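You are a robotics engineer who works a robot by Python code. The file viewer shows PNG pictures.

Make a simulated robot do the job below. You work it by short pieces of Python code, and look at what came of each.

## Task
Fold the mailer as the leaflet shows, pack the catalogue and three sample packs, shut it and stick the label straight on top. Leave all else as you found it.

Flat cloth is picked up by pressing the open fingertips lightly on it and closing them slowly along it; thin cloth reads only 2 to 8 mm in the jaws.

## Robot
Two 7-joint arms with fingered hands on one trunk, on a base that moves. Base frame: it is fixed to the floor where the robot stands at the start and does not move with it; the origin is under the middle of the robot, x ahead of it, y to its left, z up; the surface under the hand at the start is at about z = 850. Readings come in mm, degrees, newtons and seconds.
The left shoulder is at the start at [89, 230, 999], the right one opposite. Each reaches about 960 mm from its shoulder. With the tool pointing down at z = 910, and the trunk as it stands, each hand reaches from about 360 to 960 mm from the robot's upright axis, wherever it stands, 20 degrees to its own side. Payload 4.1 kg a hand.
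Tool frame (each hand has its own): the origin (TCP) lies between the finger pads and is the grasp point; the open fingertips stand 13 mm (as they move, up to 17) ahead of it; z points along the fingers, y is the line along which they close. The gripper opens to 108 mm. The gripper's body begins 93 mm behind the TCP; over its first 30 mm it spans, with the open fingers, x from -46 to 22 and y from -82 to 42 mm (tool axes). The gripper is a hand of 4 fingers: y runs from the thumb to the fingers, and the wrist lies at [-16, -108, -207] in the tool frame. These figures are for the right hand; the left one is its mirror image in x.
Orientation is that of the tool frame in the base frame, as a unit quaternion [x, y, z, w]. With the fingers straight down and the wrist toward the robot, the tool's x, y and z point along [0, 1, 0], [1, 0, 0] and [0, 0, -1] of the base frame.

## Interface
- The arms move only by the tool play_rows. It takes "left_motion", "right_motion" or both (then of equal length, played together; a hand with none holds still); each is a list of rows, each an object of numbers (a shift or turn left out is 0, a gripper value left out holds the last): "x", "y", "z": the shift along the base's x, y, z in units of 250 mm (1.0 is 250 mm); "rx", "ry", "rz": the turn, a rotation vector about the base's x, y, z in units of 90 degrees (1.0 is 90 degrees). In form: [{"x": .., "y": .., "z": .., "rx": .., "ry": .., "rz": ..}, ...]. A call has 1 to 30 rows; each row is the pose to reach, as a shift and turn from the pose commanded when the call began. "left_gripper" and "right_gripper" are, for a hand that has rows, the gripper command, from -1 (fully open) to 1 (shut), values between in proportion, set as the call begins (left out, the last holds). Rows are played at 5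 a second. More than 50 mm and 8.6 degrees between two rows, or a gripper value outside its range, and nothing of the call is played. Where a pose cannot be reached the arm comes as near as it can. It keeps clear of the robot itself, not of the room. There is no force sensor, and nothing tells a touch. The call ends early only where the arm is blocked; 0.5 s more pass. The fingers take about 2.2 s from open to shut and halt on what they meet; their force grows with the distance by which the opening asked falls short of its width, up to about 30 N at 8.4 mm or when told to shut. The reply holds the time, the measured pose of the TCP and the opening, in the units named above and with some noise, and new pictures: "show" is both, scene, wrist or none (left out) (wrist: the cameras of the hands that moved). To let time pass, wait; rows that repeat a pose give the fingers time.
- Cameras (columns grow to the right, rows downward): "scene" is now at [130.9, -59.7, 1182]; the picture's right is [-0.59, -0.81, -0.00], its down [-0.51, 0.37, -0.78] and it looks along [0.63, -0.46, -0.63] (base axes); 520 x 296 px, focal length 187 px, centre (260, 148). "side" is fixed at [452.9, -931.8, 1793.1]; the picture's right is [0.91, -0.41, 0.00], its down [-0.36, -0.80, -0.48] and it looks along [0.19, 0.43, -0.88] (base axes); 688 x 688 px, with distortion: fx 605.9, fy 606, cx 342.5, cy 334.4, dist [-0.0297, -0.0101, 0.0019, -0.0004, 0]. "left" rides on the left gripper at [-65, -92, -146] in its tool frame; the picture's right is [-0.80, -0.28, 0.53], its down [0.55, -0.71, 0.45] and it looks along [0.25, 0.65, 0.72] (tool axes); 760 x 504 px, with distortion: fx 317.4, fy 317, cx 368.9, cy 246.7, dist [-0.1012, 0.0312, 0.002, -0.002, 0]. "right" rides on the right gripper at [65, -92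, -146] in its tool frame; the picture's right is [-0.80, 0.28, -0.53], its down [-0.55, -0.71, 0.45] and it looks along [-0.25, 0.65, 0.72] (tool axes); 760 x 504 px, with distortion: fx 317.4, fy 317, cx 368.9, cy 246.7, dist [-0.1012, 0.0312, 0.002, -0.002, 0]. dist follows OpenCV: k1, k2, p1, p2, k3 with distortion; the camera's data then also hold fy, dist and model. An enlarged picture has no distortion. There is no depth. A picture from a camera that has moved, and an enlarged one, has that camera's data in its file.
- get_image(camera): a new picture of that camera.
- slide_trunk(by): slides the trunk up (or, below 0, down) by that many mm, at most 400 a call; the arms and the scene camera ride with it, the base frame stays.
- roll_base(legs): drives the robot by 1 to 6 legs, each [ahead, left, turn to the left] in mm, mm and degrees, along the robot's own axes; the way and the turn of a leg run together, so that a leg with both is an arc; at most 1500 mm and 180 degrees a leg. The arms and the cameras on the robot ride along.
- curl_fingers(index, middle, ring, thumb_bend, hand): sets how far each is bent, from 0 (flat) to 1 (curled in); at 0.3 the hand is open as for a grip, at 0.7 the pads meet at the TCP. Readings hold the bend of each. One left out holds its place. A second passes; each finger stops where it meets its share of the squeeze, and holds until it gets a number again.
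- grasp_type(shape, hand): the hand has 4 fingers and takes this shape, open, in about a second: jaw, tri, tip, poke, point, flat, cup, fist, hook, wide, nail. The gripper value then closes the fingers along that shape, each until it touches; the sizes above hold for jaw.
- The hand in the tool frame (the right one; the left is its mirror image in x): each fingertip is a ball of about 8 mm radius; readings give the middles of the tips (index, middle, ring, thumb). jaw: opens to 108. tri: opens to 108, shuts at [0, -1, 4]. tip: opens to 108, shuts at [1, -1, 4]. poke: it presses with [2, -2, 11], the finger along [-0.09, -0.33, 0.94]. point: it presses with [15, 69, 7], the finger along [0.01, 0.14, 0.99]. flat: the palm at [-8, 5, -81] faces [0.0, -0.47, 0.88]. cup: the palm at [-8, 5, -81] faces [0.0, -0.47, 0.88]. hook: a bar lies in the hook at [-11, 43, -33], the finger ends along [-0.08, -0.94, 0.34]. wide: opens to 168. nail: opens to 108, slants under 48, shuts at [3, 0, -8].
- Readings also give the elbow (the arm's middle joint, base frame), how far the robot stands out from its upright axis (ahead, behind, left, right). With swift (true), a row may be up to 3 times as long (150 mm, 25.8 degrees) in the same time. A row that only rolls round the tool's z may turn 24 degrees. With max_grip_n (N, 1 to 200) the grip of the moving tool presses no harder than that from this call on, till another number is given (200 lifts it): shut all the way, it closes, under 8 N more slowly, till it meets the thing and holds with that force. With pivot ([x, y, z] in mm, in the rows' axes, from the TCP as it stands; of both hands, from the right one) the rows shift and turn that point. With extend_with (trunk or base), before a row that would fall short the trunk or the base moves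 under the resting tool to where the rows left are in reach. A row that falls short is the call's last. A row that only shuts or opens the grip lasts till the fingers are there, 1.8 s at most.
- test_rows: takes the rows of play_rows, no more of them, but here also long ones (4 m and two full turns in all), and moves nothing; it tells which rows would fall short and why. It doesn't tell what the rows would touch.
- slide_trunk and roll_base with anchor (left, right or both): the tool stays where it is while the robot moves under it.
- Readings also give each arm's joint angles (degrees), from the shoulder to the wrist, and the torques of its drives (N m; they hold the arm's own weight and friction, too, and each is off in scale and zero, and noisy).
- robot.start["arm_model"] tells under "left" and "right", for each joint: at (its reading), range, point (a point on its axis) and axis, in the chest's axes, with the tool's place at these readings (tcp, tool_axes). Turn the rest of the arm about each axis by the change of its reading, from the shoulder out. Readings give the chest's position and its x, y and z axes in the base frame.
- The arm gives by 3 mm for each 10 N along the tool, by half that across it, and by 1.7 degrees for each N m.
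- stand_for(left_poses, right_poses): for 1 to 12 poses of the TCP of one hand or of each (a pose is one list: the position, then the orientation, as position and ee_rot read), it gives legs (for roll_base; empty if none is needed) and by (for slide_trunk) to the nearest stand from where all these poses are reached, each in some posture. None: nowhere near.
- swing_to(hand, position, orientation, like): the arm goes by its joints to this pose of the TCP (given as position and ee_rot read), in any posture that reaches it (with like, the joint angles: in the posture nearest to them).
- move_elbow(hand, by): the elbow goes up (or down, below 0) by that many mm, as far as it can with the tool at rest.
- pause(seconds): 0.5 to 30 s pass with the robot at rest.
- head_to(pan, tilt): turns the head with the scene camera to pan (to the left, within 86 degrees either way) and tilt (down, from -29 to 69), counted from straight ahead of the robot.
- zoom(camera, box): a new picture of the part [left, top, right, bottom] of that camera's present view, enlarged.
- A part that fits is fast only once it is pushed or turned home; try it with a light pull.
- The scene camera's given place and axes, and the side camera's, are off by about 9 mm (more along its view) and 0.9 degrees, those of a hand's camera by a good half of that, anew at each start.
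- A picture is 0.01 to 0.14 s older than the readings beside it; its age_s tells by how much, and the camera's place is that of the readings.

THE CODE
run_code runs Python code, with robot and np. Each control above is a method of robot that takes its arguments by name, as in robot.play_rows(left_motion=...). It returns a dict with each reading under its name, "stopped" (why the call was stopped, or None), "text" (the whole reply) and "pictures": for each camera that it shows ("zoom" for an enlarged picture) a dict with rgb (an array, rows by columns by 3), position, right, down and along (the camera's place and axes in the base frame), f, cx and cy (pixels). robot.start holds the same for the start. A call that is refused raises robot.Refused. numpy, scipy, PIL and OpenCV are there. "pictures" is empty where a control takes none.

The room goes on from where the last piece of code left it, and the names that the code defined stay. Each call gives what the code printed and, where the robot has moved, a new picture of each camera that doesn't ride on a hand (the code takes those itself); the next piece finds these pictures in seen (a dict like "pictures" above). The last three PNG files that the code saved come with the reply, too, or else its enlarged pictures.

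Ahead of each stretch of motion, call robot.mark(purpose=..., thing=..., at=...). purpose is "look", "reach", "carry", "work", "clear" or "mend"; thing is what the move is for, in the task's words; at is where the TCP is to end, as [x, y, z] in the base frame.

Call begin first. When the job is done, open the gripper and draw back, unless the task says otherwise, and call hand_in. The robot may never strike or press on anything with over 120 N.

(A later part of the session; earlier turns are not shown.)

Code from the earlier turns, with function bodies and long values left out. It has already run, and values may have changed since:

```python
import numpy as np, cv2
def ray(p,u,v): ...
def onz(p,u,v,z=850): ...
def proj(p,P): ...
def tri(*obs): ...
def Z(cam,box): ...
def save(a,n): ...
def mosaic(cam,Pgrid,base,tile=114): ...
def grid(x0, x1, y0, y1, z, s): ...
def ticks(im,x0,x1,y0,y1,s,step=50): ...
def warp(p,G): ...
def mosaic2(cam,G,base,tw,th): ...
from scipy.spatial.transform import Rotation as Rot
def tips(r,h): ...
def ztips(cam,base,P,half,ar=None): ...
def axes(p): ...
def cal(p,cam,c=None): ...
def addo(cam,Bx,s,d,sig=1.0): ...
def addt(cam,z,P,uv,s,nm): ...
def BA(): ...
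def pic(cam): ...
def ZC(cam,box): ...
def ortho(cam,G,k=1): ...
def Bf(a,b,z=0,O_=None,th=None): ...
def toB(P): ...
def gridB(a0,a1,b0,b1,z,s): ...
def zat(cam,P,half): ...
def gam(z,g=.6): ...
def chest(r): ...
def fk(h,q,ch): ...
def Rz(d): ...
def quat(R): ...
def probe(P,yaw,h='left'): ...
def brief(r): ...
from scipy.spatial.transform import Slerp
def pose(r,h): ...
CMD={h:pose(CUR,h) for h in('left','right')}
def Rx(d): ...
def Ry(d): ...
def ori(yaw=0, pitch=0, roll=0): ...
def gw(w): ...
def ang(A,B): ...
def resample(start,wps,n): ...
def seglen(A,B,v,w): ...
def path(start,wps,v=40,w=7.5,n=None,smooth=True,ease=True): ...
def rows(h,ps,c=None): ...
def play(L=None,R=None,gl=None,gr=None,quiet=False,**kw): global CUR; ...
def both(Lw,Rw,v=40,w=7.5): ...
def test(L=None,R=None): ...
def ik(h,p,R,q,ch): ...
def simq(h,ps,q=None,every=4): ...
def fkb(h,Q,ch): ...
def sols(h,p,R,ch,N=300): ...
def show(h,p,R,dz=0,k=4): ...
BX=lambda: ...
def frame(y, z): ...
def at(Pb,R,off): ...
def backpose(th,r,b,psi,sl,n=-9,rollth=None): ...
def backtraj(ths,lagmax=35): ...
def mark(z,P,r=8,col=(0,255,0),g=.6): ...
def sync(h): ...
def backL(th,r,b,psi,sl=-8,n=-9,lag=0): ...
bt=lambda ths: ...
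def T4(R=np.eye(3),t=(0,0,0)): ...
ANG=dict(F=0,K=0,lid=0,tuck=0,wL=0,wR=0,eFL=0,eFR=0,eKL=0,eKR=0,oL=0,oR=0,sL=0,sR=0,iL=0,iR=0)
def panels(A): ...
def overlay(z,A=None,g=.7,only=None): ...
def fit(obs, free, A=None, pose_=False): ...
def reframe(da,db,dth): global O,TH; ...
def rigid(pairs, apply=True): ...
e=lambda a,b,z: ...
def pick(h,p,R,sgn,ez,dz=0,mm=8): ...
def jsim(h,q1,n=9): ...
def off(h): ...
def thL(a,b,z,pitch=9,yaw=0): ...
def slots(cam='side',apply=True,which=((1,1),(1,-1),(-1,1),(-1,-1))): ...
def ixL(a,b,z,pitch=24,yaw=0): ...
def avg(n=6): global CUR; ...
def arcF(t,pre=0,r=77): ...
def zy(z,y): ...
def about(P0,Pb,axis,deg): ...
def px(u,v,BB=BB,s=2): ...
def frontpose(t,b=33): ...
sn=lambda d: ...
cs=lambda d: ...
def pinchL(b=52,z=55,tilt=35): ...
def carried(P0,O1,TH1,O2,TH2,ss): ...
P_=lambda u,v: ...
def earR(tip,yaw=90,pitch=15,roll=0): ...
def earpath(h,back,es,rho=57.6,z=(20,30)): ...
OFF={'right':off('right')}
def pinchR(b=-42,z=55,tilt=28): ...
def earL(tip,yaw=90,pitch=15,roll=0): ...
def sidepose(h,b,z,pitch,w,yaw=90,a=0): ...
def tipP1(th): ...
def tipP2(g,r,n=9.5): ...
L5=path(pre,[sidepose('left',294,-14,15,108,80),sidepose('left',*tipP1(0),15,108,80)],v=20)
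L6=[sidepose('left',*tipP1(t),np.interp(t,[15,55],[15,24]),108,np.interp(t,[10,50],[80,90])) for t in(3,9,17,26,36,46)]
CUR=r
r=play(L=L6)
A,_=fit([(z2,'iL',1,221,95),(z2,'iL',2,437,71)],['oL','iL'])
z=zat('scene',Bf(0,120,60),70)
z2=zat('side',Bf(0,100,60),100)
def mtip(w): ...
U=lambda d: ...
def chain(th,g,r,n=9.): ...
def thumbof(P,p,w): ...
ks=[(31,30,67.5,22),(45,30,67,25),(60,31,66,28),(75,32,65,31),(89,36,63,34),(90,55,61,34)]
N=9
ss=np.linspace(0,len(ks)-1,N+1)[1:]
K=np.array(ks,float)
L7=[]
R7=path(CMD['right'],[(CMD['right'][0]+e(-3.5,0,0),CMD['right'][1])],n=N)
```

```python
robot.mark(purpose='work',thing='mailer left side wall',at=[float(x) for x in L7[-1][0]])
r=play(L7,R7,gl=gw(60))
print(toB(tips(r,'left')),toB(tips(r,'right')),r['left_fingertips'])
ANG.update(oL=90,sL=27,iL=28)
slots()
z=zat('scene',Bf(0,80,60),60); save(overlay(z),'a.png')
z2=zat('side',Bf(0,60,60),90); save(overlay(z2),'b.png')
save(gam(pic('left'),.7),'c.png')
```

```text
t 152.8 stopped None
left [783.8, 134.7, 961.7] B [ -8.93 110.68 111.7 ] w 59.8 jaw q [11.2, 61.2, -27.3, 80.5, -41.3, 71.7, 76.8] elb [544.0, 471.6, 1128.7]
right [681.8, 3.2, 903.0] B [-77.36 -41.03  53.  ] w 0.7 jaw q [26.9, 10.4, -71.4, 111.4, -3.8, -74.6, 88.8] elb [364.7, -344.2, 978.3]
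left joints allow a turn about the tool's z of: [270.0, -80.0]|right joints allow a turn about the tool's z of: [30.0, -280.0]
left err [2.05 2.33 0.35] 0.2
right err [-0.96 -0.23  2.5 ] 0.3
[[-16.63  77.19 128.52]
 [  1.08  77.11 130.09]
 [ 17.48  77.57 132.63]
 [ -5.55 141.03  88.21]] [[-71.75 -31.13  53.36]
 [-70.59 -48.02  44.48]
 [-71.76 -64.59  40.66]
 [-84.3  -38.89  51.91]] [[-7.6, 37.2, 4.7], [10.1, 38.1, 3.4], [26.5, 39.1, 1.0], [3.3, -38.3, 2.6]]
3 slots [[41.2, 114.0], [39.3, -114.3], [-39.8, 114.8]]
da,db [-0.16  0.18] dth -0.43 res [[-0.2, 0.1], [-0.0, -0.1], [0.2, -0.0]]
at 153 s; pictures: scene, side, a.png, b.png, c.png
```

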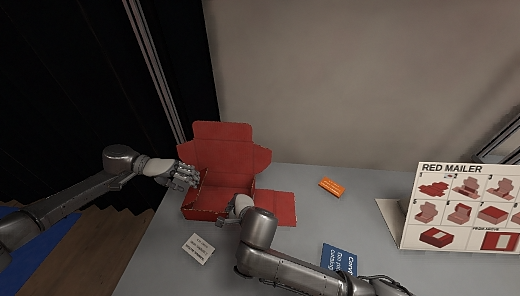

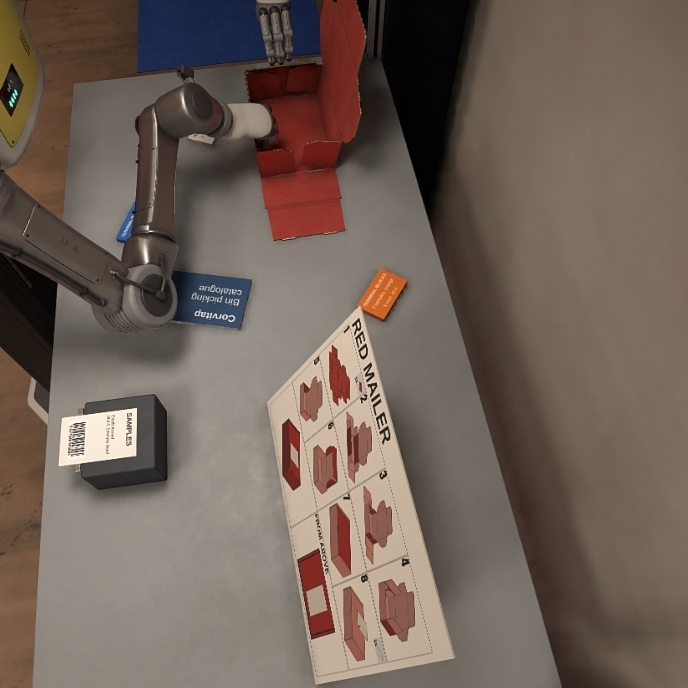

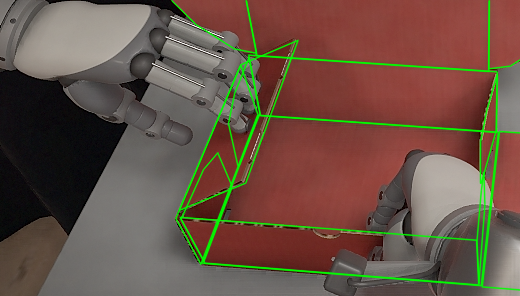

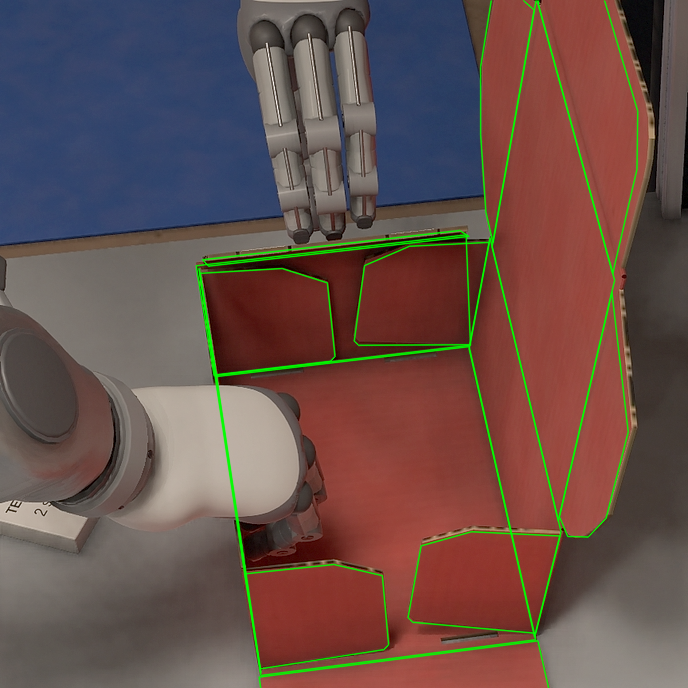

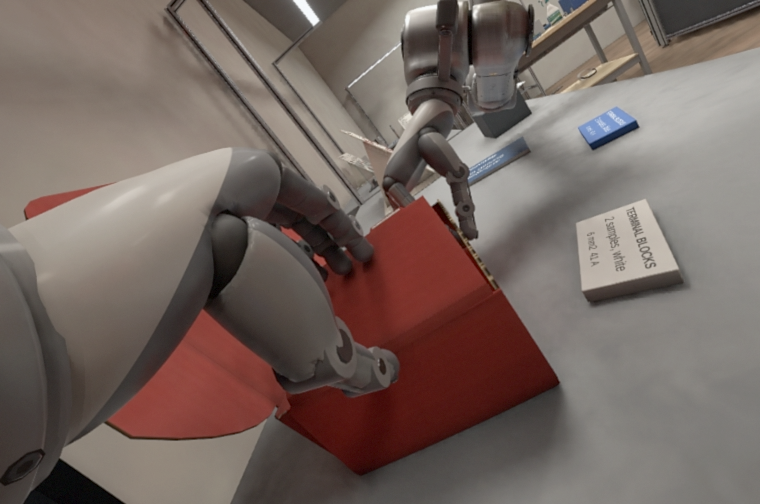

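```python
def mtip(w): return np.array([0,w/2+8,4.])
def thumbof(P,p,w): return P+(w+16.3)*np.array([cs(p),-sn(p)])
OFF['left']=np.array(off('left'))*0.8
L8=[]
for g,r_,p in[(66,60,30),(78,58,25),(90,56,21),(102,55,21),(113,55,23)]:
    P=chain(90,g,r_);L8.append(sidepose('left',P[0],P[1],p,60,a=0));print(g,P,thumbof(P,p,60))
test(L8)
robot.mark(purpose='work',thing='mailer left inner wall',at=[float(x) for x in L8[-1][0]])
r=play(L8)
print(toB(tips(r,'left')),toB(tips(r,'right')),r['left_fingertips'])
ANG.update(oL=90,sL=56,iL=57)
slots()
z=zat('scene',Bf(0,80,60),50); save(gam(z,.7),'a.png')
z2=zat('side',Bf(0,80,60),70); save(overlay(z2,only=['iL','F','K']),'b.png')
save(gam(pic('left'),.7),'c.png')
```

```text
66 [ 66.42 116.41] [132.49  78.26]
78 [ 62.17 104.26] [131.33  72.01]
90 [60.55 91.95] [131.78  64.61]
102 [60.43 79.83] [131.67  52.49]
113 [61.6  68.77] [131.84  38.96]
every row is in reach
left fingertips at the last pose, as now bent (base frame): [[762.0, 88.0, 917.0], [780.0, 83.0, 918.0], [796.0, 80.0, 922.0], [791.0, 153.0, 890.0]]
t 154.3 stopped None
left [778.7, 121.7, 908.4] B [-11.41  96.58  58.4 ] w 60.6 jaw q [14.1, 61.1, -33.6, 81.3, -50.8, 65.0, 79.8] elb [555.9, 461.8, 1129.9]
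right [681.8, 2.4, 903.2] B [-76.7  -42.56  53.2 ] w 1.3 jaw q [26.9, 10.4, -71.4, 111.3, -3.8, -74.6, 88.8] elb [364.7, -344.2, 978.3]
left joints allow a turn about the tool's z of: [360.0, -60.0]
left err [-0.28  0.31  1.08] 0.2
[[-20.72  58.82  68.5 ]
 [ -1.32  60.21  70.25]
 [ 15.07  60.24  72.89]
 [ -8.09 130.79  40.99]] [[-71.16 -32.62  53.56]
 [-69.98 -49.89  45.83]
 [-70.93 -66.08  40.86]
 [-83.65 -40.48  52.11]] [[-9.3, 38.7, 5.5], [10.1, 38.1, 3.4], [26.5, 39.1, 1.0], [3.3, -38.3, 2.6]]
1 slots [[40.2, -114.3]]
at 154 s; pictures: scene, side, a.png, b.png, c.png
```

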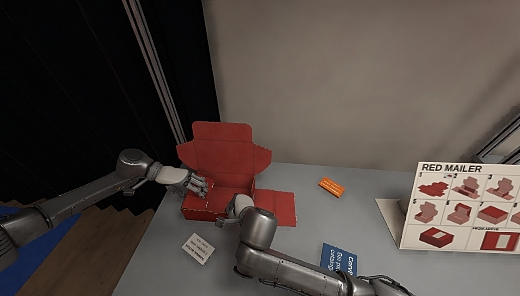

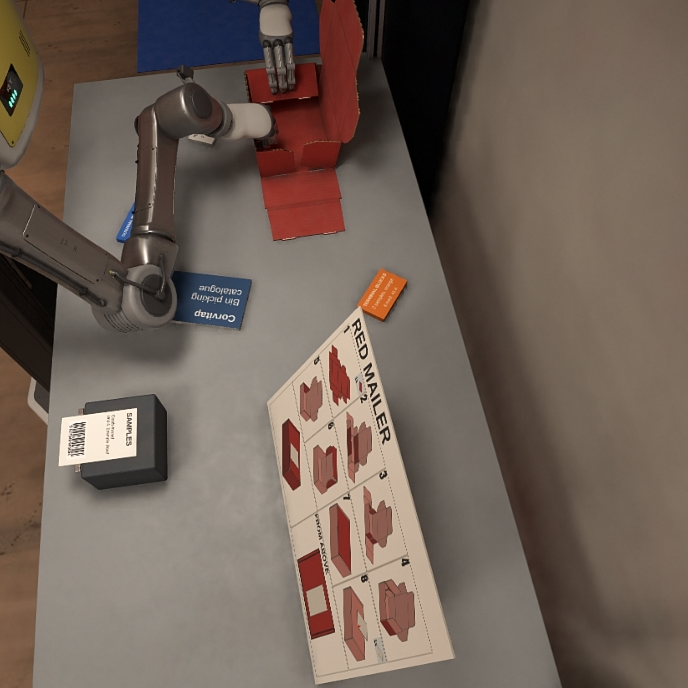

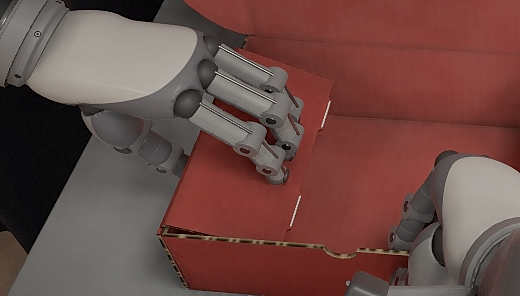

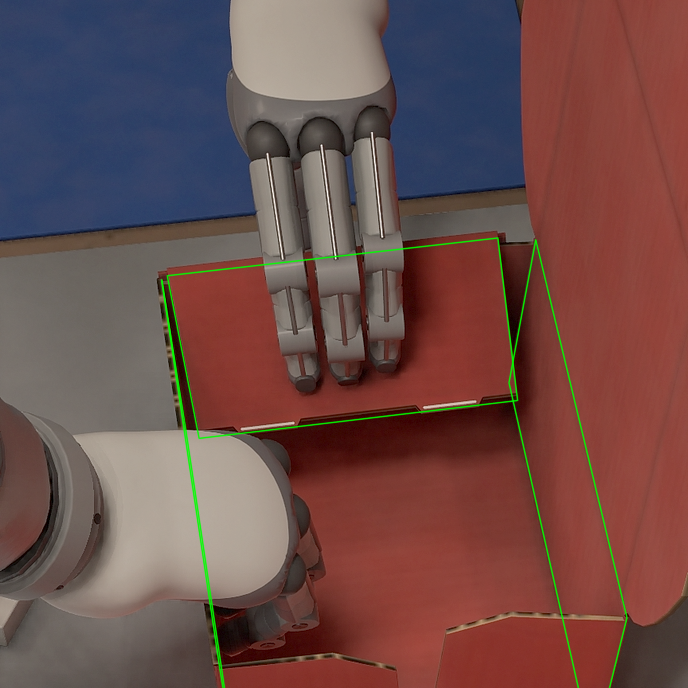

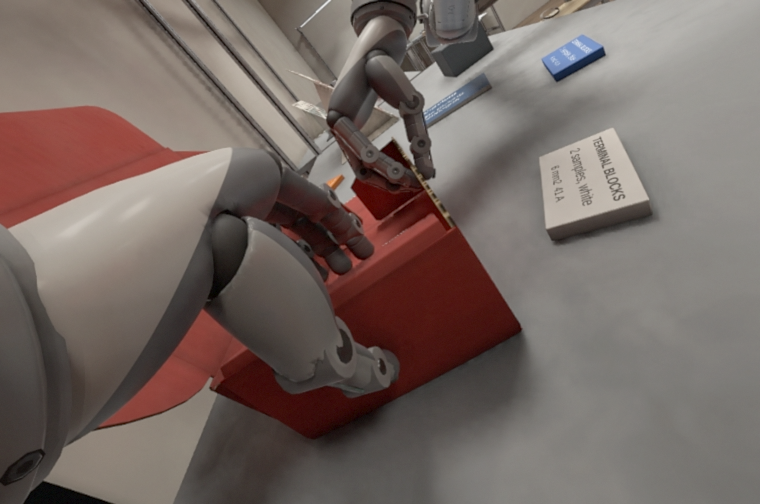

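```python
from scipy.optimize import brentq
def closing(h,r_=57,a=0,yaw=90):
    out=[]
    for w,p in[(51,18),(41,12),(31,7),(21,3),(11,0),(9,0)]:
        b=131-(w+16)*cs(p);g=brentq(lambda g:chain(90,g,r_)[0]-b,105,190);P=chain(90,g,r_)
        out.append(sidepose(h,P[0],P[1],p,w,a=a,yaw=yaw));print(w,p,round(g),P,thumbof(P,p,w))
    return out
OFF['left']=np.array(off('left'))*0.8
L9=closing('left');test(L9)
robot.mark(purpose='work',thing='mailer left inner wall',at=[float(x) for x in L9[-1][0]])
r=play(L9,gl=1,max_grip_n=28)
print(toB(tips(r,'left')),toB(tips(r,'right')),r['left_fingertips'])
ANG.update(oL=90,sL=90,iL=90)
slots()
z=zat('scene',Bf(0,100,40),45); save(gam(z,.6),'a.png')
z2=zat('side',Bf(0,110,30),60); save(gam(z2,.55),'b.png')
save(gam(pic('left'),.7),'c.png')
```

```text
51 18 133 [67.28 48.91] [131.29  28.12]
41 12 145 [75.25 38.53] [131.29  26.61]
31 7 157 [84.35 30.75] [131.3   24.98]
21 3 168 [94.05 25.29] [131.3   23.34]
11 0 178 [104.    21.89] [131.3   21.89]
9 0 180 [106.    21.44] [131.3   21.44]
every row is in reach
left fingertips at the last pose, as now bent (base frame): [[768.0, 108.0, 870.0], [786.0, 103.0, 871.0], [803.0, 98.0, 874.0], [799.0, 178.0, 872.0]]
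t 156.0 stopped None
left [785.3, 134.9, 894.6] B [ -8.19 110.98  44.6 ] w 65.3 jaw q [21.9, 66.7, -42.3, 86.3, -66.2, 58.7, 93.5] elb [587.8, 469.8, 1172.5]
right [682.0, 3.0, 902.6] B [-76.65 -41.93  52.6 ] w 0.7 jaw q [27.0, 10.2, -71.4, 110.7, -3.7, -74.2, 88.8] elb [363.7, -346.3, 980.3]
left joints allow a turn about the tool's z of: [360.0, -50.0]
left err [ 1.08 -7.27 20.03] 4.4
[[-17.98  56.07  45.2 ]
 [  0.1   56.16  46.23]
 [ 17.88  61.15  49.61]
 [ -6.57 136.79  39.9 ]] [[-69.6  -32.04  52.94]
 [-68.45 -47.47  44.72]
 [-68.95 -65.74  39.64]
 [-83.6  -39.84  51.49]] [[-9.3, 54.9, 3.3], [8.8, 54.7, 2.6], [26.6, 49.8, -0.8], [1.3, -26.1, 2.8]]
1 slots [[40.2, -114.3]]
at 167 s; pictures: scene, side, a.png, b.png, c.png
```

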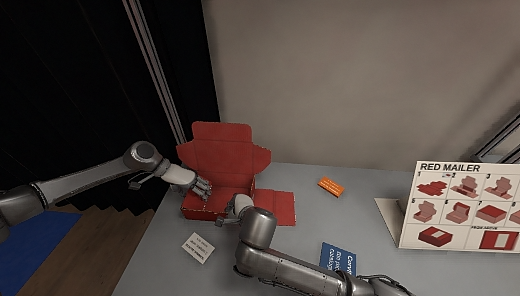

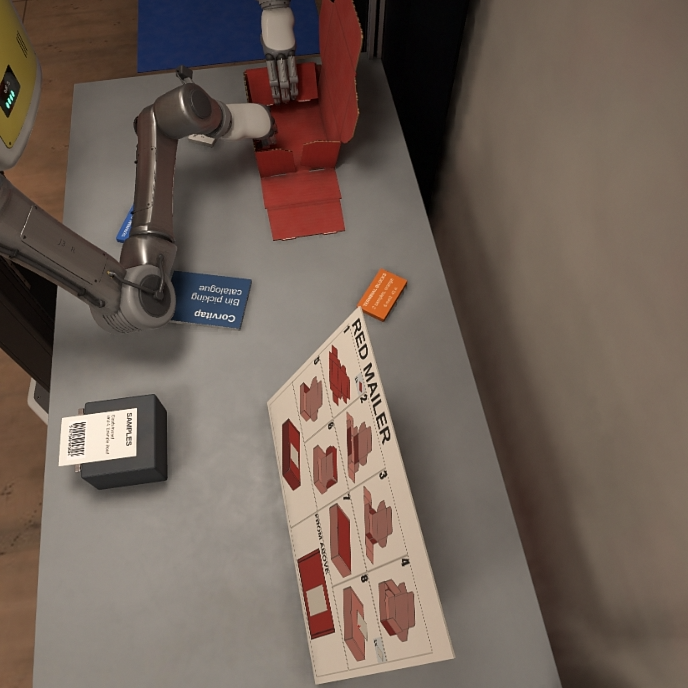

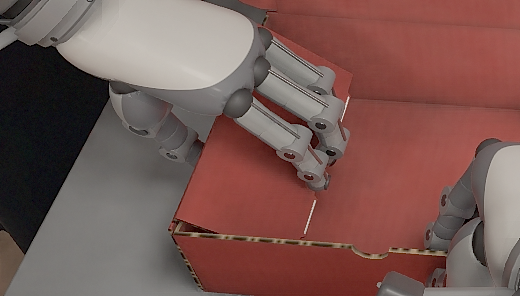

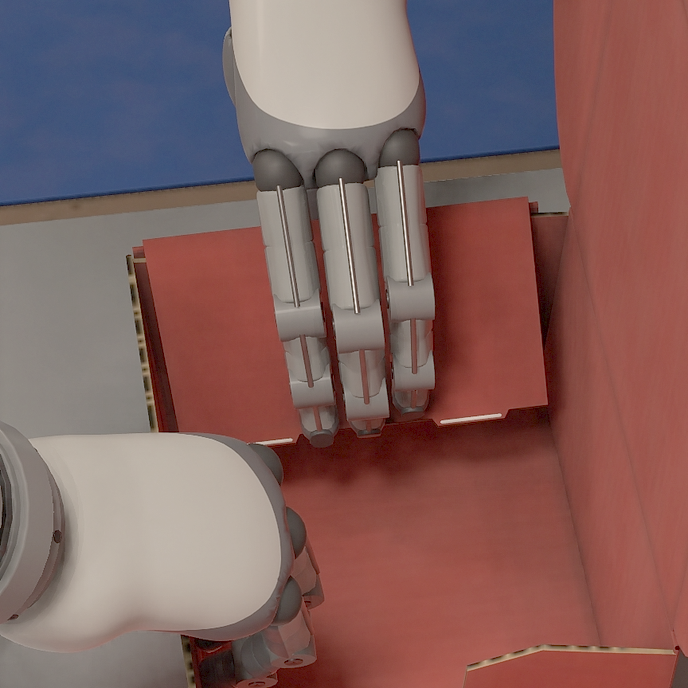

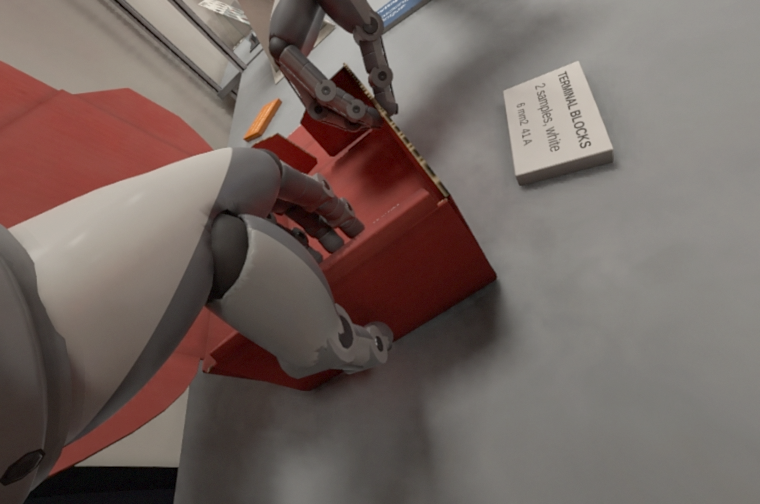

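```python
print(CUR['left_joint torques'],CUR['left_bend'])
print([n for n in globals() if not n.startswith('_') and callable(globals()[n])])
A,_=fit([(z2,'iL',0,144,240),(z2,'iL',3,528,198),(z2,'iL',2,547,406),(z2,'oL',1,133,247)],['oL','sL','iL'],A=dict(ANG,sL=60,iL=60))
save(overlay(z2,A,only=['iL','oL','F','K','eKL','eFL']),'b.png');save(overlay(z,A,only=['iL','oL','F','K']),'a.png')
zl=zat('left',Bf(0,121,60),200);save(gam(zl,.55),'c.png')
```

```text
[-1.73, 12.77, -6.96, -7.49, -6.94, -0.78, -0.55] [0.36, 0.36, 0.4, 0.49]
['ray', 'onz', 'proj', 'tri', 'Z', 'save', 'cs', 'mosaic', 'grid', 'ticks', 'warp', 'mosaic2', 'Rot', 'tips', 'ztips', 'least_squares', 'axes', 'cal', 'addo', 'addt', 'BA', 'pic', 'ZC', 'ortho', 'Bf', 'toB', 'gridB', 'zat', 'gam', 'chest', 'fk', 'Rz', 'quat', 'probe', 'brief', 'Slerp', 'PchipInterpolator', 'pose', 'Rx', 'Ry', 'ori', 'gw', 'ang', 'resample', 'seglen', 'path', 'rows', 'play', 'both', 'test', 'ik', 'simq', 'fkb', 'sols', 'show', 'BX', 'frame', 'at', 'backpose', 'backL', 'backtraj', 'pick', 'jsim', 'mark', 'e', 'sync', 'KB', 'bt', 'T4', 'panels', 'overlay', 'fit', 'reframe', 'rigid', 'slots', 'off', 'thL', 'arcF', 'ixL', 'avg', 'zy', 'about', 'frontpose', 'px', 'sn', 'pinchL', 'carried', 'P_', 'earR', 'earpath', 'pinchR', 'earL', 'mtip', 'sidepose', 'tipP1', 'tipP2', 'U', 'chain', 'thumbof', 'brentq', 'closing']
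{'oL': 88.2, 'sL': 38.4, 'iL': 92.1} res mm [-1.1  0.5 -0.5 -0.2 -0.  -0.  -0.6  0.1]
at 170 s; pictures: b.png, a.png, c.png
```

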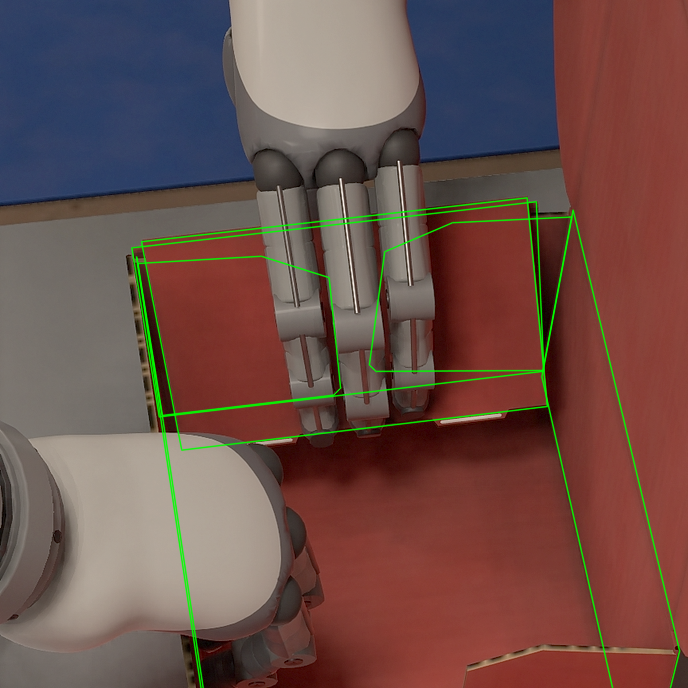

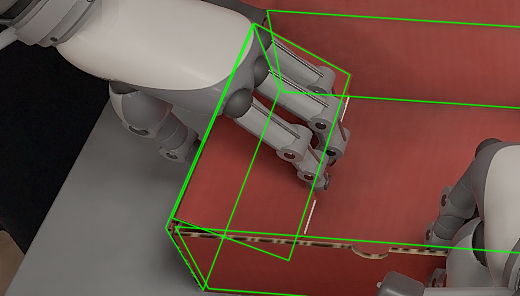

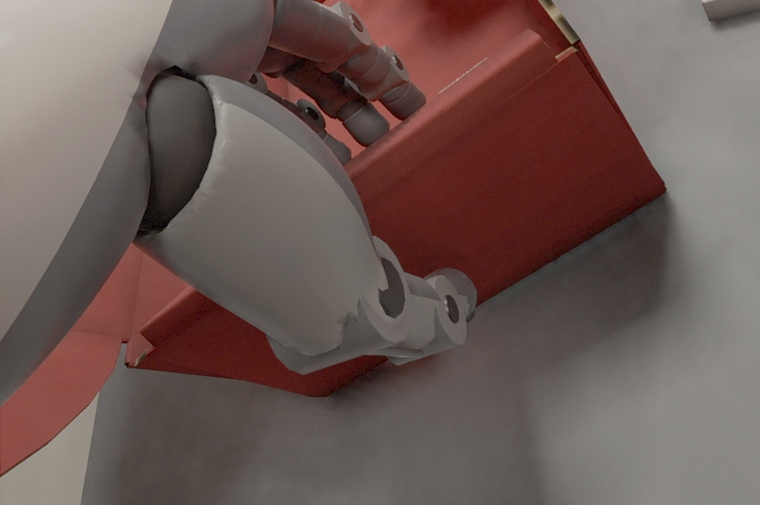

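```python
P=chain(90,108,48);tg=sidepose('left',P[0],P[1],12,48);print(P,thumbof(P,12,48),toB(tg[0]))
act=pose(CUR,'left')
L10=path(CMD['left'],[(Bf(-9.5,110,47),ori(-90,5)),(Bf(-9.5,103,66),ori(-90,11)),tg],v=22)
for p,R in L10: print(toB(p))
robot.mark(purpose='mend',thing='mailer left inner wall',at=[float(x) for x in tg[0]])
r=play(L10,gl=gw(48))
print(toB(tips(r,'left')),r['left_fingertips'],r['left_joint torques'])
slots()
z=zat('scene',Bf(0,20,60),80); save(overlay(z,only=['F','K','eKR','eFR','lid','wR']),'a.png')
z2=zat('side',Bf(0,0,60),100); save(overlay(z2,only=['F','K','eKR','eFR','lid','wR']),'b.png')
save(gam(pic('left'),.7),'c.png')
```

```text
[67.47 75.93] [130.37  62.56] [-9.27 99.35 72.33]
[ -9.45 112.7   39.66]
[ -9.55 106.24  57.89]
[-9.27 99.35 72.33]
t 171.6 stopped None
left [782.3, 124.8, 921.9] B [ -8.67 100.46  71.9 ] w 61.3 jaw q [19.0, 66.9, -38.1, 87.7, -58.6, 60.4, 90.6] elb [575.1, 471.3, 1168.5]
right [682.2, 3.4, 903.2] B [-76.55 -41.49  53.2 ] w 1.2 jaw q [26.9, 10.4, -71.5, 111.5, -3.8, -74.7, 88.7] elb [364.9, -345.5, 977.7]
left joints allow a turn about the tool's z of: [360.0, -50.0]
left err [ 0.61  1.1  -0.43] 0.2
[[-17.    56.61  77.35]
 [  1.4   52.48  78.95]
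 [ 18.    54.2   81.14]
 [ -7.4  125.38  63.67]] [[-8.4, 44.0, 3.9], [10.0, 48.4, 3.2], [26.6, 47.2, 0.7], [1.3, -26.1, 2.8]] [15.45, 12.15, 7.86, 4.85, 2.36, 0.15, -0.12]
1 slots [[40.7, -110.3]]
at 172 s; pictures: scene, side, a.png, b.png, c.png
```

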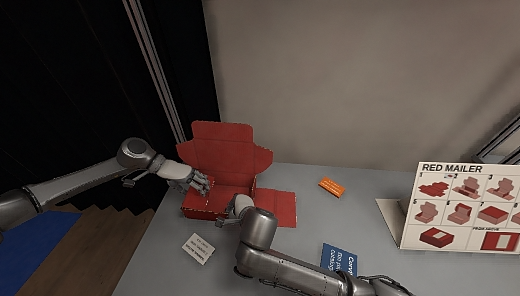

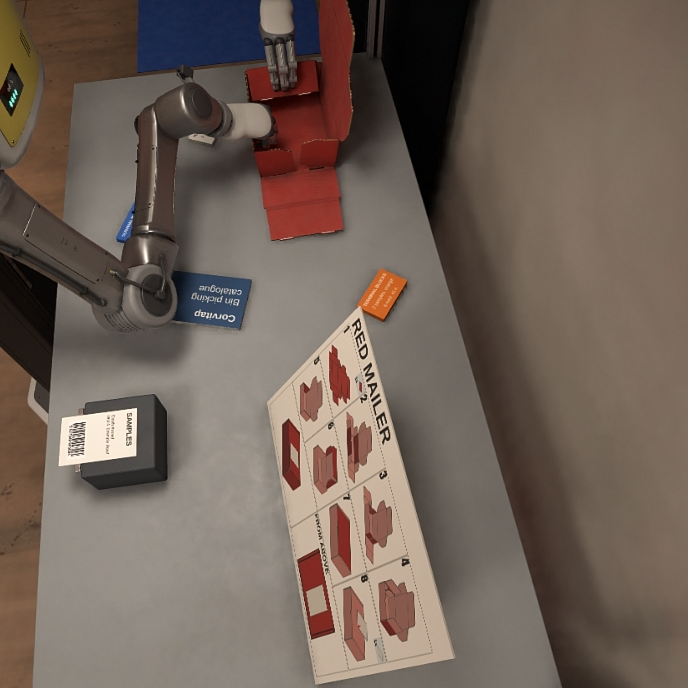

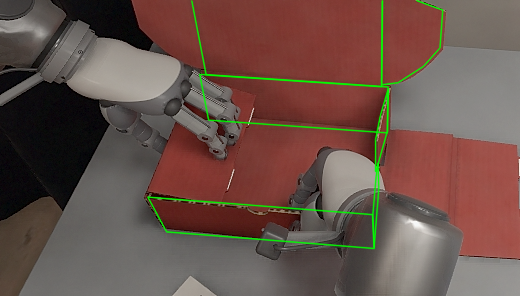

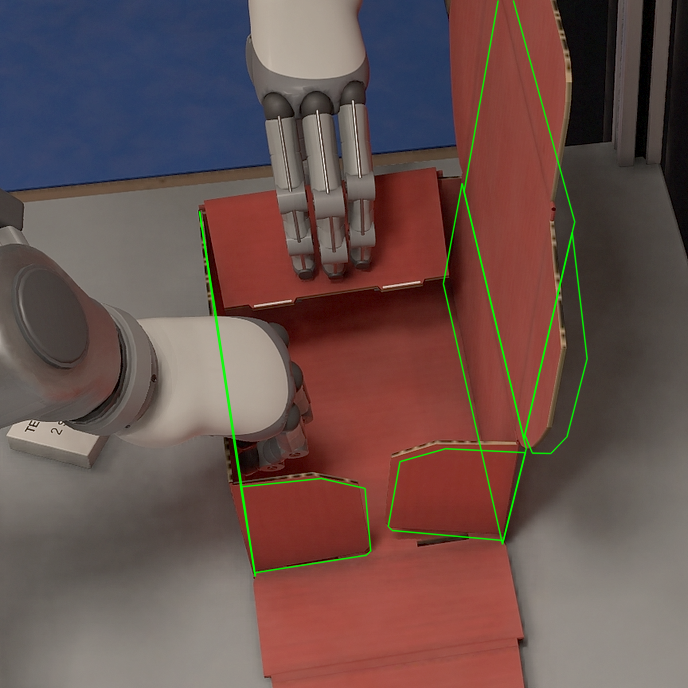

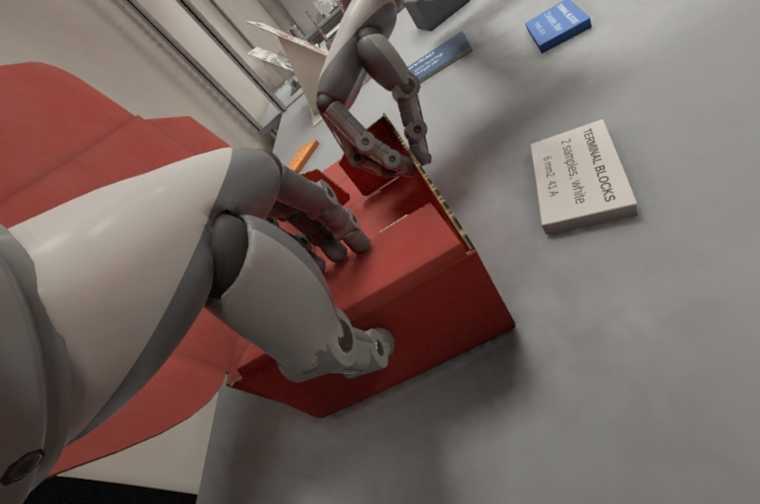

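```python
OFF['left']=np.array(off('left'))*0.8
P=chain(90,106,61);tg=sidepose('left',P[0],P[1],16,65);print(P,thumbof(P,16,65),toB(tg[0]))
robot.mark(purpose='mend',thing='mailer left inner wall',at=[float(x) for x in tg[0]])
r=play(path(CMD['left'],[tg],n=2),gl=gw(65))
print(toB(tips(r,'left')),r['left_fingertips'],r['left_joint torques'])
slots()
z=zat('scene',Bf(0,20,60),80); save(overlay(z,only=['F','K','eKR','eFR','lid','wR']),'a.png')
z2=zat('side',Bf(0,0,60),100); save(overlay(z2,only=['F','K','eKR','eFR','lid','wR','oR','iR']),'b.png')
pe=(Bf(28,-113,50),ori(90,12))
show('right',*pe,k=6)
```

```text
[54.85 74.13] [133.    51.72] [-9.99 94.   67.15]
t 172.5 stopped None
left [778.8, 118.9, 917.3] B [-10.64  93.89  67.3 ] w 67.0 jaw q [17.3, 64.9, -37.0, 86.0, -55.8, 61.1, 87.1] elb [573.2, 467.4, 1155.7]
right [682.1, 3.0, 903.3] B [-76.56 -41.9   53.3 ] w 0.6 jaw q [26.9, 10.4, -71.4, 111.4, -3.7, -74.7, 88.8] elb [362.3, -346.4, 980.1]
left joints allow a turn about the tool's z of: [360.0, -50.0]
left err [-0.65 -0.12  0.15] 0.1
[[-18.44  53.93  74.59]
 [  0.16  53.29  75.08]
 [ 16.86  54.37  77.27]
 [ -7.35 134.27  52.82]] [[-7.9, 40.4, 4.0], [10.7, 41.2, 3.7], [27.4, 40.8, 1.3], [3.4, -42.8, 2.8]] [13.61, 13.39, 7.56, 3.88, 1.71, -0.04, -0.34]
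2 slots [[39.0, -116.2], [-38.3, 113.6]]
da,db [ 0.38 -1.31] dth -0.81 res [[-0.0, 0.0], [0.0, -0.0]]
    [  30   -9   -1   73 -137   92  103] m 13 elb [-267 -351  149]
    [  41   15  -41   70 -100   65  117] m 37 elb [-203 -482  201]
    [ 60  27 -80  71 -63  38 113] m 49 elb [-138 -529  308]
    [ 68  28 -95  74 -42  28 103] m 51 elb [-118 -527  353]
    [  82   27 -118   85   15   15   60] m 28 elb [ -91 -501  429]
    [ 101   15 -140   94   85   28   10] m 6 elb [ -78 -391  524]
    [ 29  -8 -18  90  47 -92 -54] m 15 elb [-275 -353  144]
    [ 37  13 -41  93  67 -70 -40] m 35 elb [-223 -472  181]
    [ 51  25 -64  94  81 -47 -32] m 48 elb [-165 -532  265]
    [ 74  30 -94  94 104 -20 -34] m 49 elb [-104 -524  396]
    [  85   26 -105   90  138  -13  -59] m 25 elb [ -84 -485  455]
    [ 103    9 -141   71 -122  -35 -132] m 5 elb [ -82 -352  525]
at 172 s; pictures: scene, side, a.png, b.png
```

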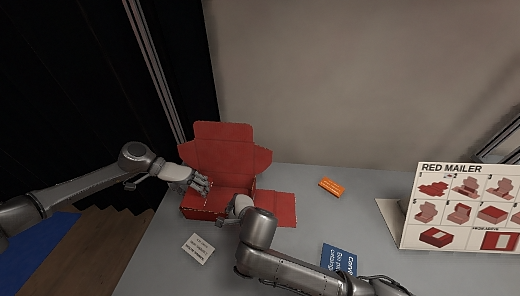

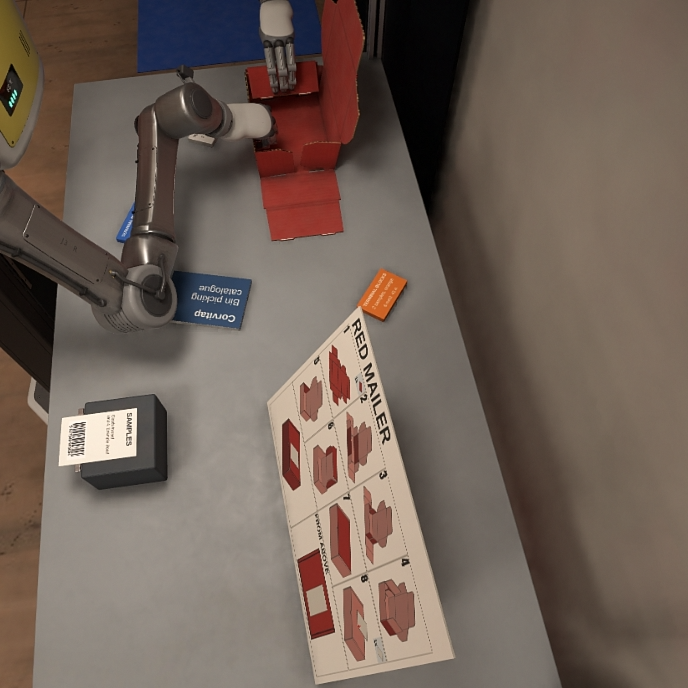

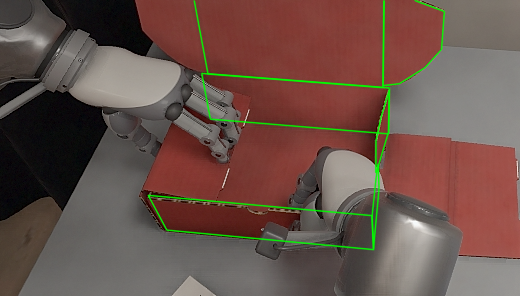

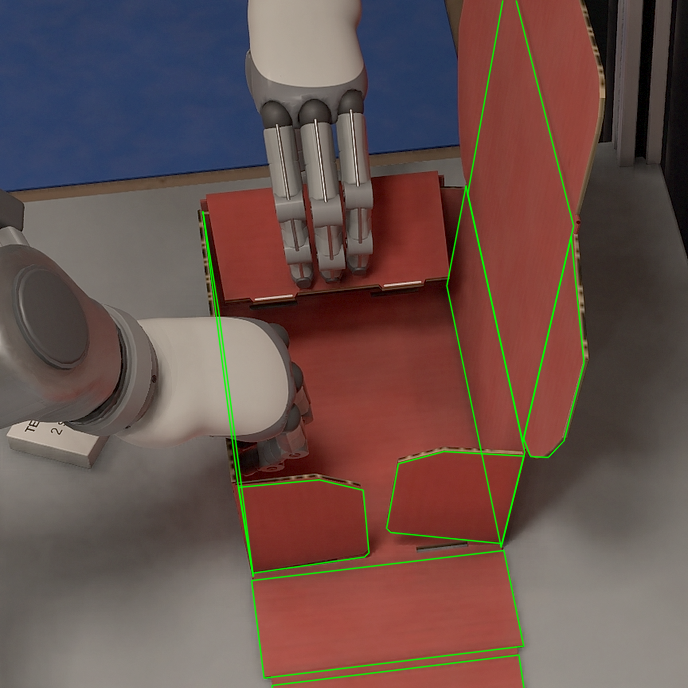

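```python
def earKpt(d,hh,K=79,ea=96): return (76.7+hh*cs(K)-d*sn(K)*sn(ea),-118-d*cs(ea),1+hh*sn(K)+d*cs(K))
Pe=earKpt(52,48);print(Pe)
Re=ori(85,3)
pe=(Bf(*Pe),Re);R0=CMD['right'][1]
sl=Slerp([0,1],Rot.from_matrix([R0,Re]));mid=lambda s_:sl(s_).as_matrix()
R11=path(CMD['right'],[(Bf(-77,-48,62),R0),(Bf(-76,-66,100),mid(.1)),(Bf(-30,-92,116),mid(.55)),(Bf(Pe[0]-4,Pe[1],102),Re),pe],v=35)
print(len(R11));test(None,R11);q=simq('right',R11,every=2)
R12=[about(pe,(76.7,0,1),(0,1,0),-d) for d in(3.5,7,10)]
print([toB(p) for p,_ in R12]);q=simq('right',R12,q)
ft=np.array([[9,24,4],[-10,24,4],[-28,24,0],[-3,-24,2]])
for p,R in R11: print(np.round(toB(p+ft@R.T)).astype(int).tolist())
```

```text
(np.float64(35.09384597264985), np.float64(-112.56451991008201), np.float64(58.04017256506821))
16
every row is in reach
right fingertips at the last pose, as now bent (base frame): [[765.0, -84.0, 904.0], [783.0, -90.0, 905.0], [799.0, -97.0, 908.0], [768.0, -100.0, 904.0]]
right 1 [ 31  15 -69 120   4 -77  83] e 0 elbB [-269. -486.  150.] wrB [-172. -186.  272.]
right 3 [ 36  20 -69 122  12 -72  74] e 0 elbB [-242. -517.  178.] wrB [-150. -208.  284.]
right 5 [ 43  25 -70 120  22 -64  64] e 0 elbB [-210. -539.  216.] wrB [-115. -222.  293.]
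right 7 [ 50  29 -72 117  34 -55  51] e 0 elbB [-178. -554.  261.] wrB [ -75. -230.  299.]
right 9 [ 58  31 -76 113  47 -46  34] e 0 elbB [-149. -559.  311.] wrB [ -33. -237.  303.]
right 11 [ 66  32 -81 107  63 -39  15] e 0 elbB [-124. -551.  359.] wrB [   8. -239.  305.]
right 13 [ 72  31 -84 101  78 -37  -5] e 0 elbB [-108. -533.  389.] wrB [  36. -233.  303.]
right 15 [ 69  28 -86  96  78 -35 -10] e 0 elbB [-112. -522.  364.] wrB [  41. -232.  259.]
[array([  31.69, -112.56,   55.39]), array([  28.45, -112.56,   52.54]), array([  25.82, -112.56,   49.95])]
right 2 [ 64  30 -87 102  53 -34   3] e 0 elbB [-130. -540.  333.] wrB [  -3. -232.  249.]
[[-54, -41, 72], [-53, -58, 63], [-51, -75, 59], [-101, -56, 68]]
[[-54, -50, 98], [-51, -67, 89], [-49, -84, 85], [-100, -69, 93]]
[[-53, -55, 105], [-49, -72, 97], [-44, -89, 93], [-97, -79, 99]]
[[-50, -59, 109], [-43, -75, 102], [-37, -92, 99], [-90, -87, 103]]
[[-44, -62, 113], [-36, -77, 106], [-27, -93, 104], [-82, -93, 106]]
[[-37, -63, 115], [-27, -78, 109], [-17, -93, 108], [-71, -99, 108]]
[[-30, -65, 117], [-17, -79, 112], [-6, -93, 110], [-58, -105, 110]]
[[-22, -67, 117], [-8, -79, 113], [5, -92, 112], [-46, -110, 110]]
[[-14, -71, 116], [1, -82, 113], [16, -93, 113], [-33, -116, 110]]
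[[-5, -75, 115], [12, -84, 112], [28, -93, 113], [-18, -122, 110]]
[[6, -79, 112], [23, -87, 110], [40, -94, 112], [-2, -128, 108]]
[[14, -83, 109], [33, -89, 108], [50, -94, 110], [12, -133, 106]]
[[21, -86, 105], [39, -90, 104], [57, -93, 108], [23, -135, 103]]
[[24, -88, 100], [43, -89, 100], [61, -91, 104], [31, -137, 99]]
[[27, -88, 83], [46, -89, 83], [63, -91, 87], [34, -137, 83]]
[[28, -88, 55], [47, -89, 55], [65, -91, 59], [36, -137, 55]]
at 172 s; pictures: scene, side
```

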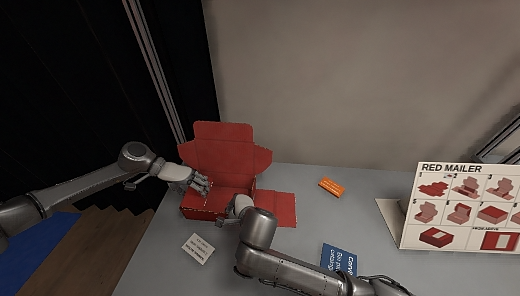

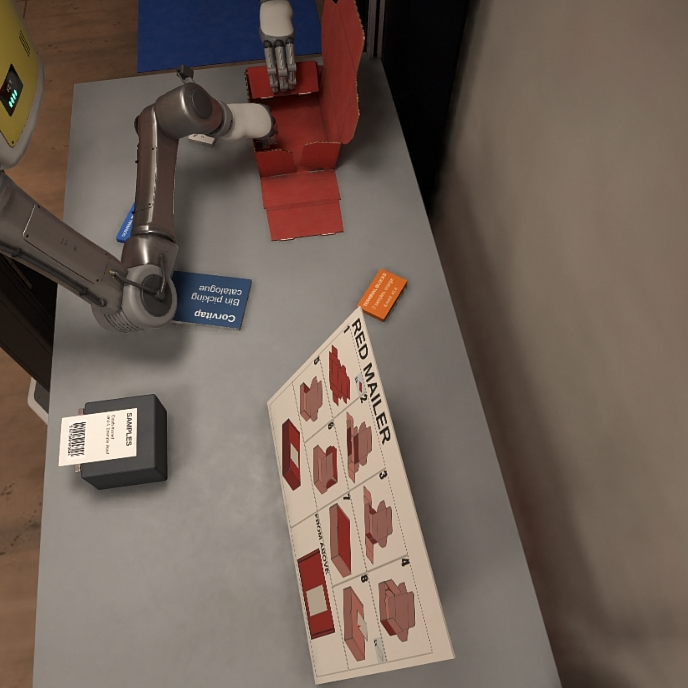

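```python
robot.mark(purpose='reach',thing='mailer back wall',at=[float(x) for x in pe[0]])
play(None,[(CMD['right'][0]+e(0.5,-.5,3),R0)],gr=gw(28),quiet=True)
R11=path(CMD['right'],[(Bf(-76,-66,100),mid(.1)),(Bf(-30,-92,116),mid(.55)),(Bf(Pe[0]-4,Pe[1],102),Re),(Bf(Pe[0],Pe[1],72),Re),pe],v=32)
r=play(None,R11)
print(toB(tips(r,'right')),toB(tips(r,'left')))
slots()
z=zat('scene',Bf(0,0,60),80); save(overlay(z,only=['F','K','eKR','eFR','lid','wR']),'a.png')
z2=zat('side',Bf(0,0,60),100); save(overlay(z2,only=['F','K','eKR','eFR','lid','wR','oR','iR']),'b.png')
save(gam(pic('right'),.7),'c.png')
```

```text
right err [-1.01  0.15 -0.4 ] 0.2
t 177.4 stopped None
left [780.1, 119.5, 916.2] B [-11.26  95.94  66.2 ] w 65.7 jaw q [17.1, 64.8, -37.0, 86.0, -55.8, 60.9, 86.8] elb [570.0, 469.8, 1156.8]
right [770.5, -92.7, 908.3] B [  33.52 -111.7    58.3 ] w 28.2 jaw q [68.5, 28.0, -85.8, 96.7, 76.3, -35.2, -8.7] elb [518.5, -457.0, 1210.1]
right joints allow a turn about the tool's z of: [130.0, -160.0]
right err [-1.58  0.87  0.26] 0.4
[[  26.75  -88.83   56.21]
 [  45.45  -91.91   55.69]
 [  63.3   -92.25   59.63]
 [  32.21 -133.73   53.5 ]] [[-18.57  55.89  73.48]
 [ -1.07  55.55  73.55]
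 [ 16.72  56.77  76.18]
 [ -8.43 134.7   51.36]]
1 slots [[40.3, -114.3]]
at 177 s; pictures: scene, side, a.png, b.png, c.png
```

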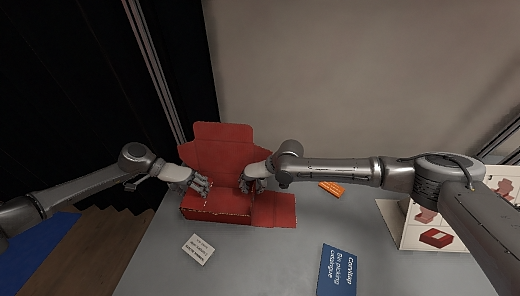

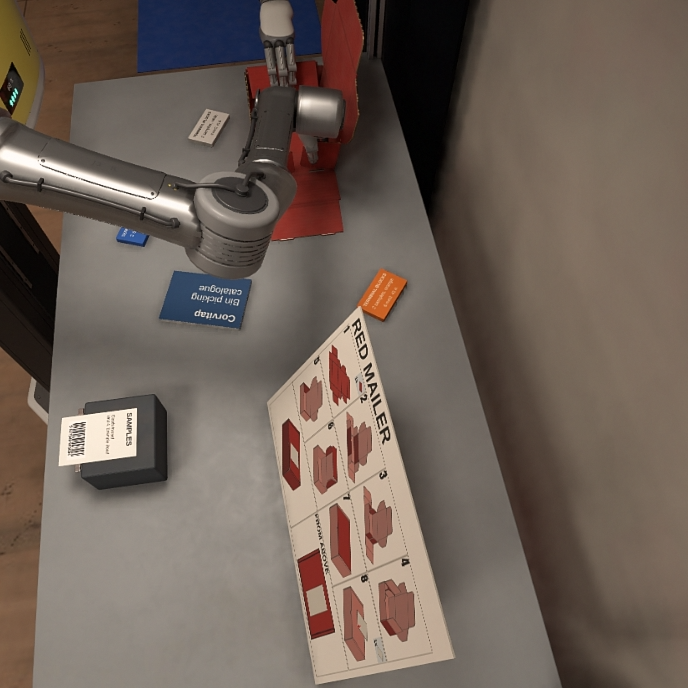

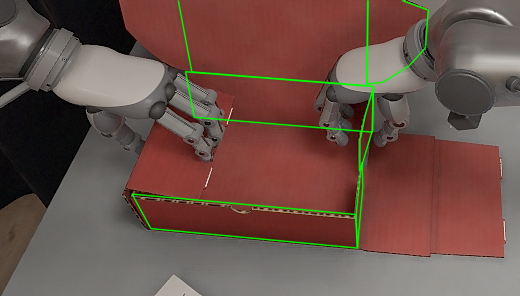

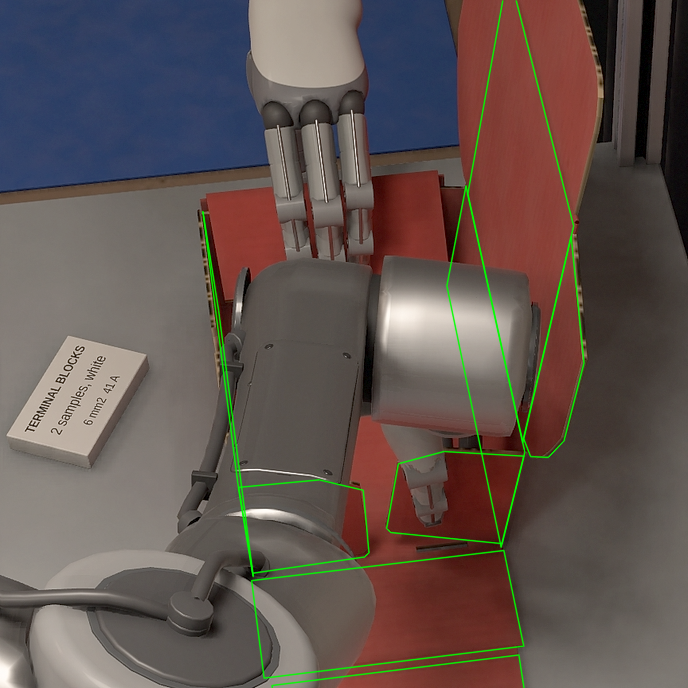

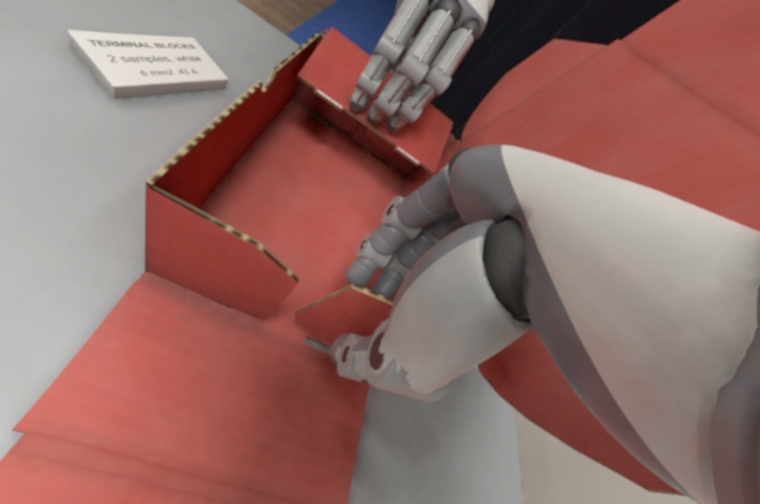

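```python
robot.mark(purpose='work',thing='mailer back wall',at=[float(x) for x in R12[-1][0]])
r=play(None,[CMD['right']],gr=1,max_grip_n=20,quiet=True);print(r['right_gripper_width'])
R12=[about(CMD['right'],(76.7,0,1),(0,1,0),-d) for d in(2.5,6,9,10.5)]
r=play(None,R12)
print(toB(tips(r,'right')),toB(tips(r,'left')),r['right_joint torques'])
ANG['K']=89.5
slots()
z=zat('scene',Bf(0,0,60),80); save(overlay(z,only=['F','K','eKR','eFR','lid','wR']),'a.png')
z2=zat('side',Bf(0,60,60),90); save(overlay(z2,only=['F','K','eKR','eFR','lid','wR','oR','iR','oL']),'b.png')
zr=zat('right',Bf(0,100,45),130);save(gam(zr,.7),'c.png')
```

```text
right err [-1.24  0.75 -0.24] 0.2
0.0
t 180.6 stopped None
left [780.1, 119.7, 916.3] B [-11.31  96.14  66.3 ] w 65.3 jaw q [17.1, 65.0, -36.9, 86.2, -55.7, 61.0, 87.0] elb [569.1, 469.2, 1158.4]
right [762.0, -90.1, 898.8] B [  24.64 -111.35   48.8 ] w 0.0 jaw q [62.6, 29.2, -86.4, 103.0, 50.1, -35.3, 3.7] elb [498.6, -467.1, 1175.1]
right joints allow a turn about the tool's z of: [110.0, -190.0]
right err [-0.76  1.21 -0.7 ] 0.4
[[  15.73 -104.73   43.48]
 [  36.65 -107.82   48.05]
 [  52.43 -109.74   54.46]
 [  22.97 -120.05   45.74]] [[-18.71  56.12  73.66]
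 [ -0.11  56.71  73.45]
 [ 16.59  56.93  76.37]
 [ -8.4  134.86  51.39]] [22.69, 3.76, 6.41, 4.68, -1.22, 0.92, 0.41]
2 slots [[38.7, -116.8], [-38.2, 113.3]]
da,db [ 0.25 -1.75] dth -0.95 res [[-0.0, 0.1], [0.0, -0.1]]
at 181 s; pictures: scene, side, a.png, b.png, c.png
```

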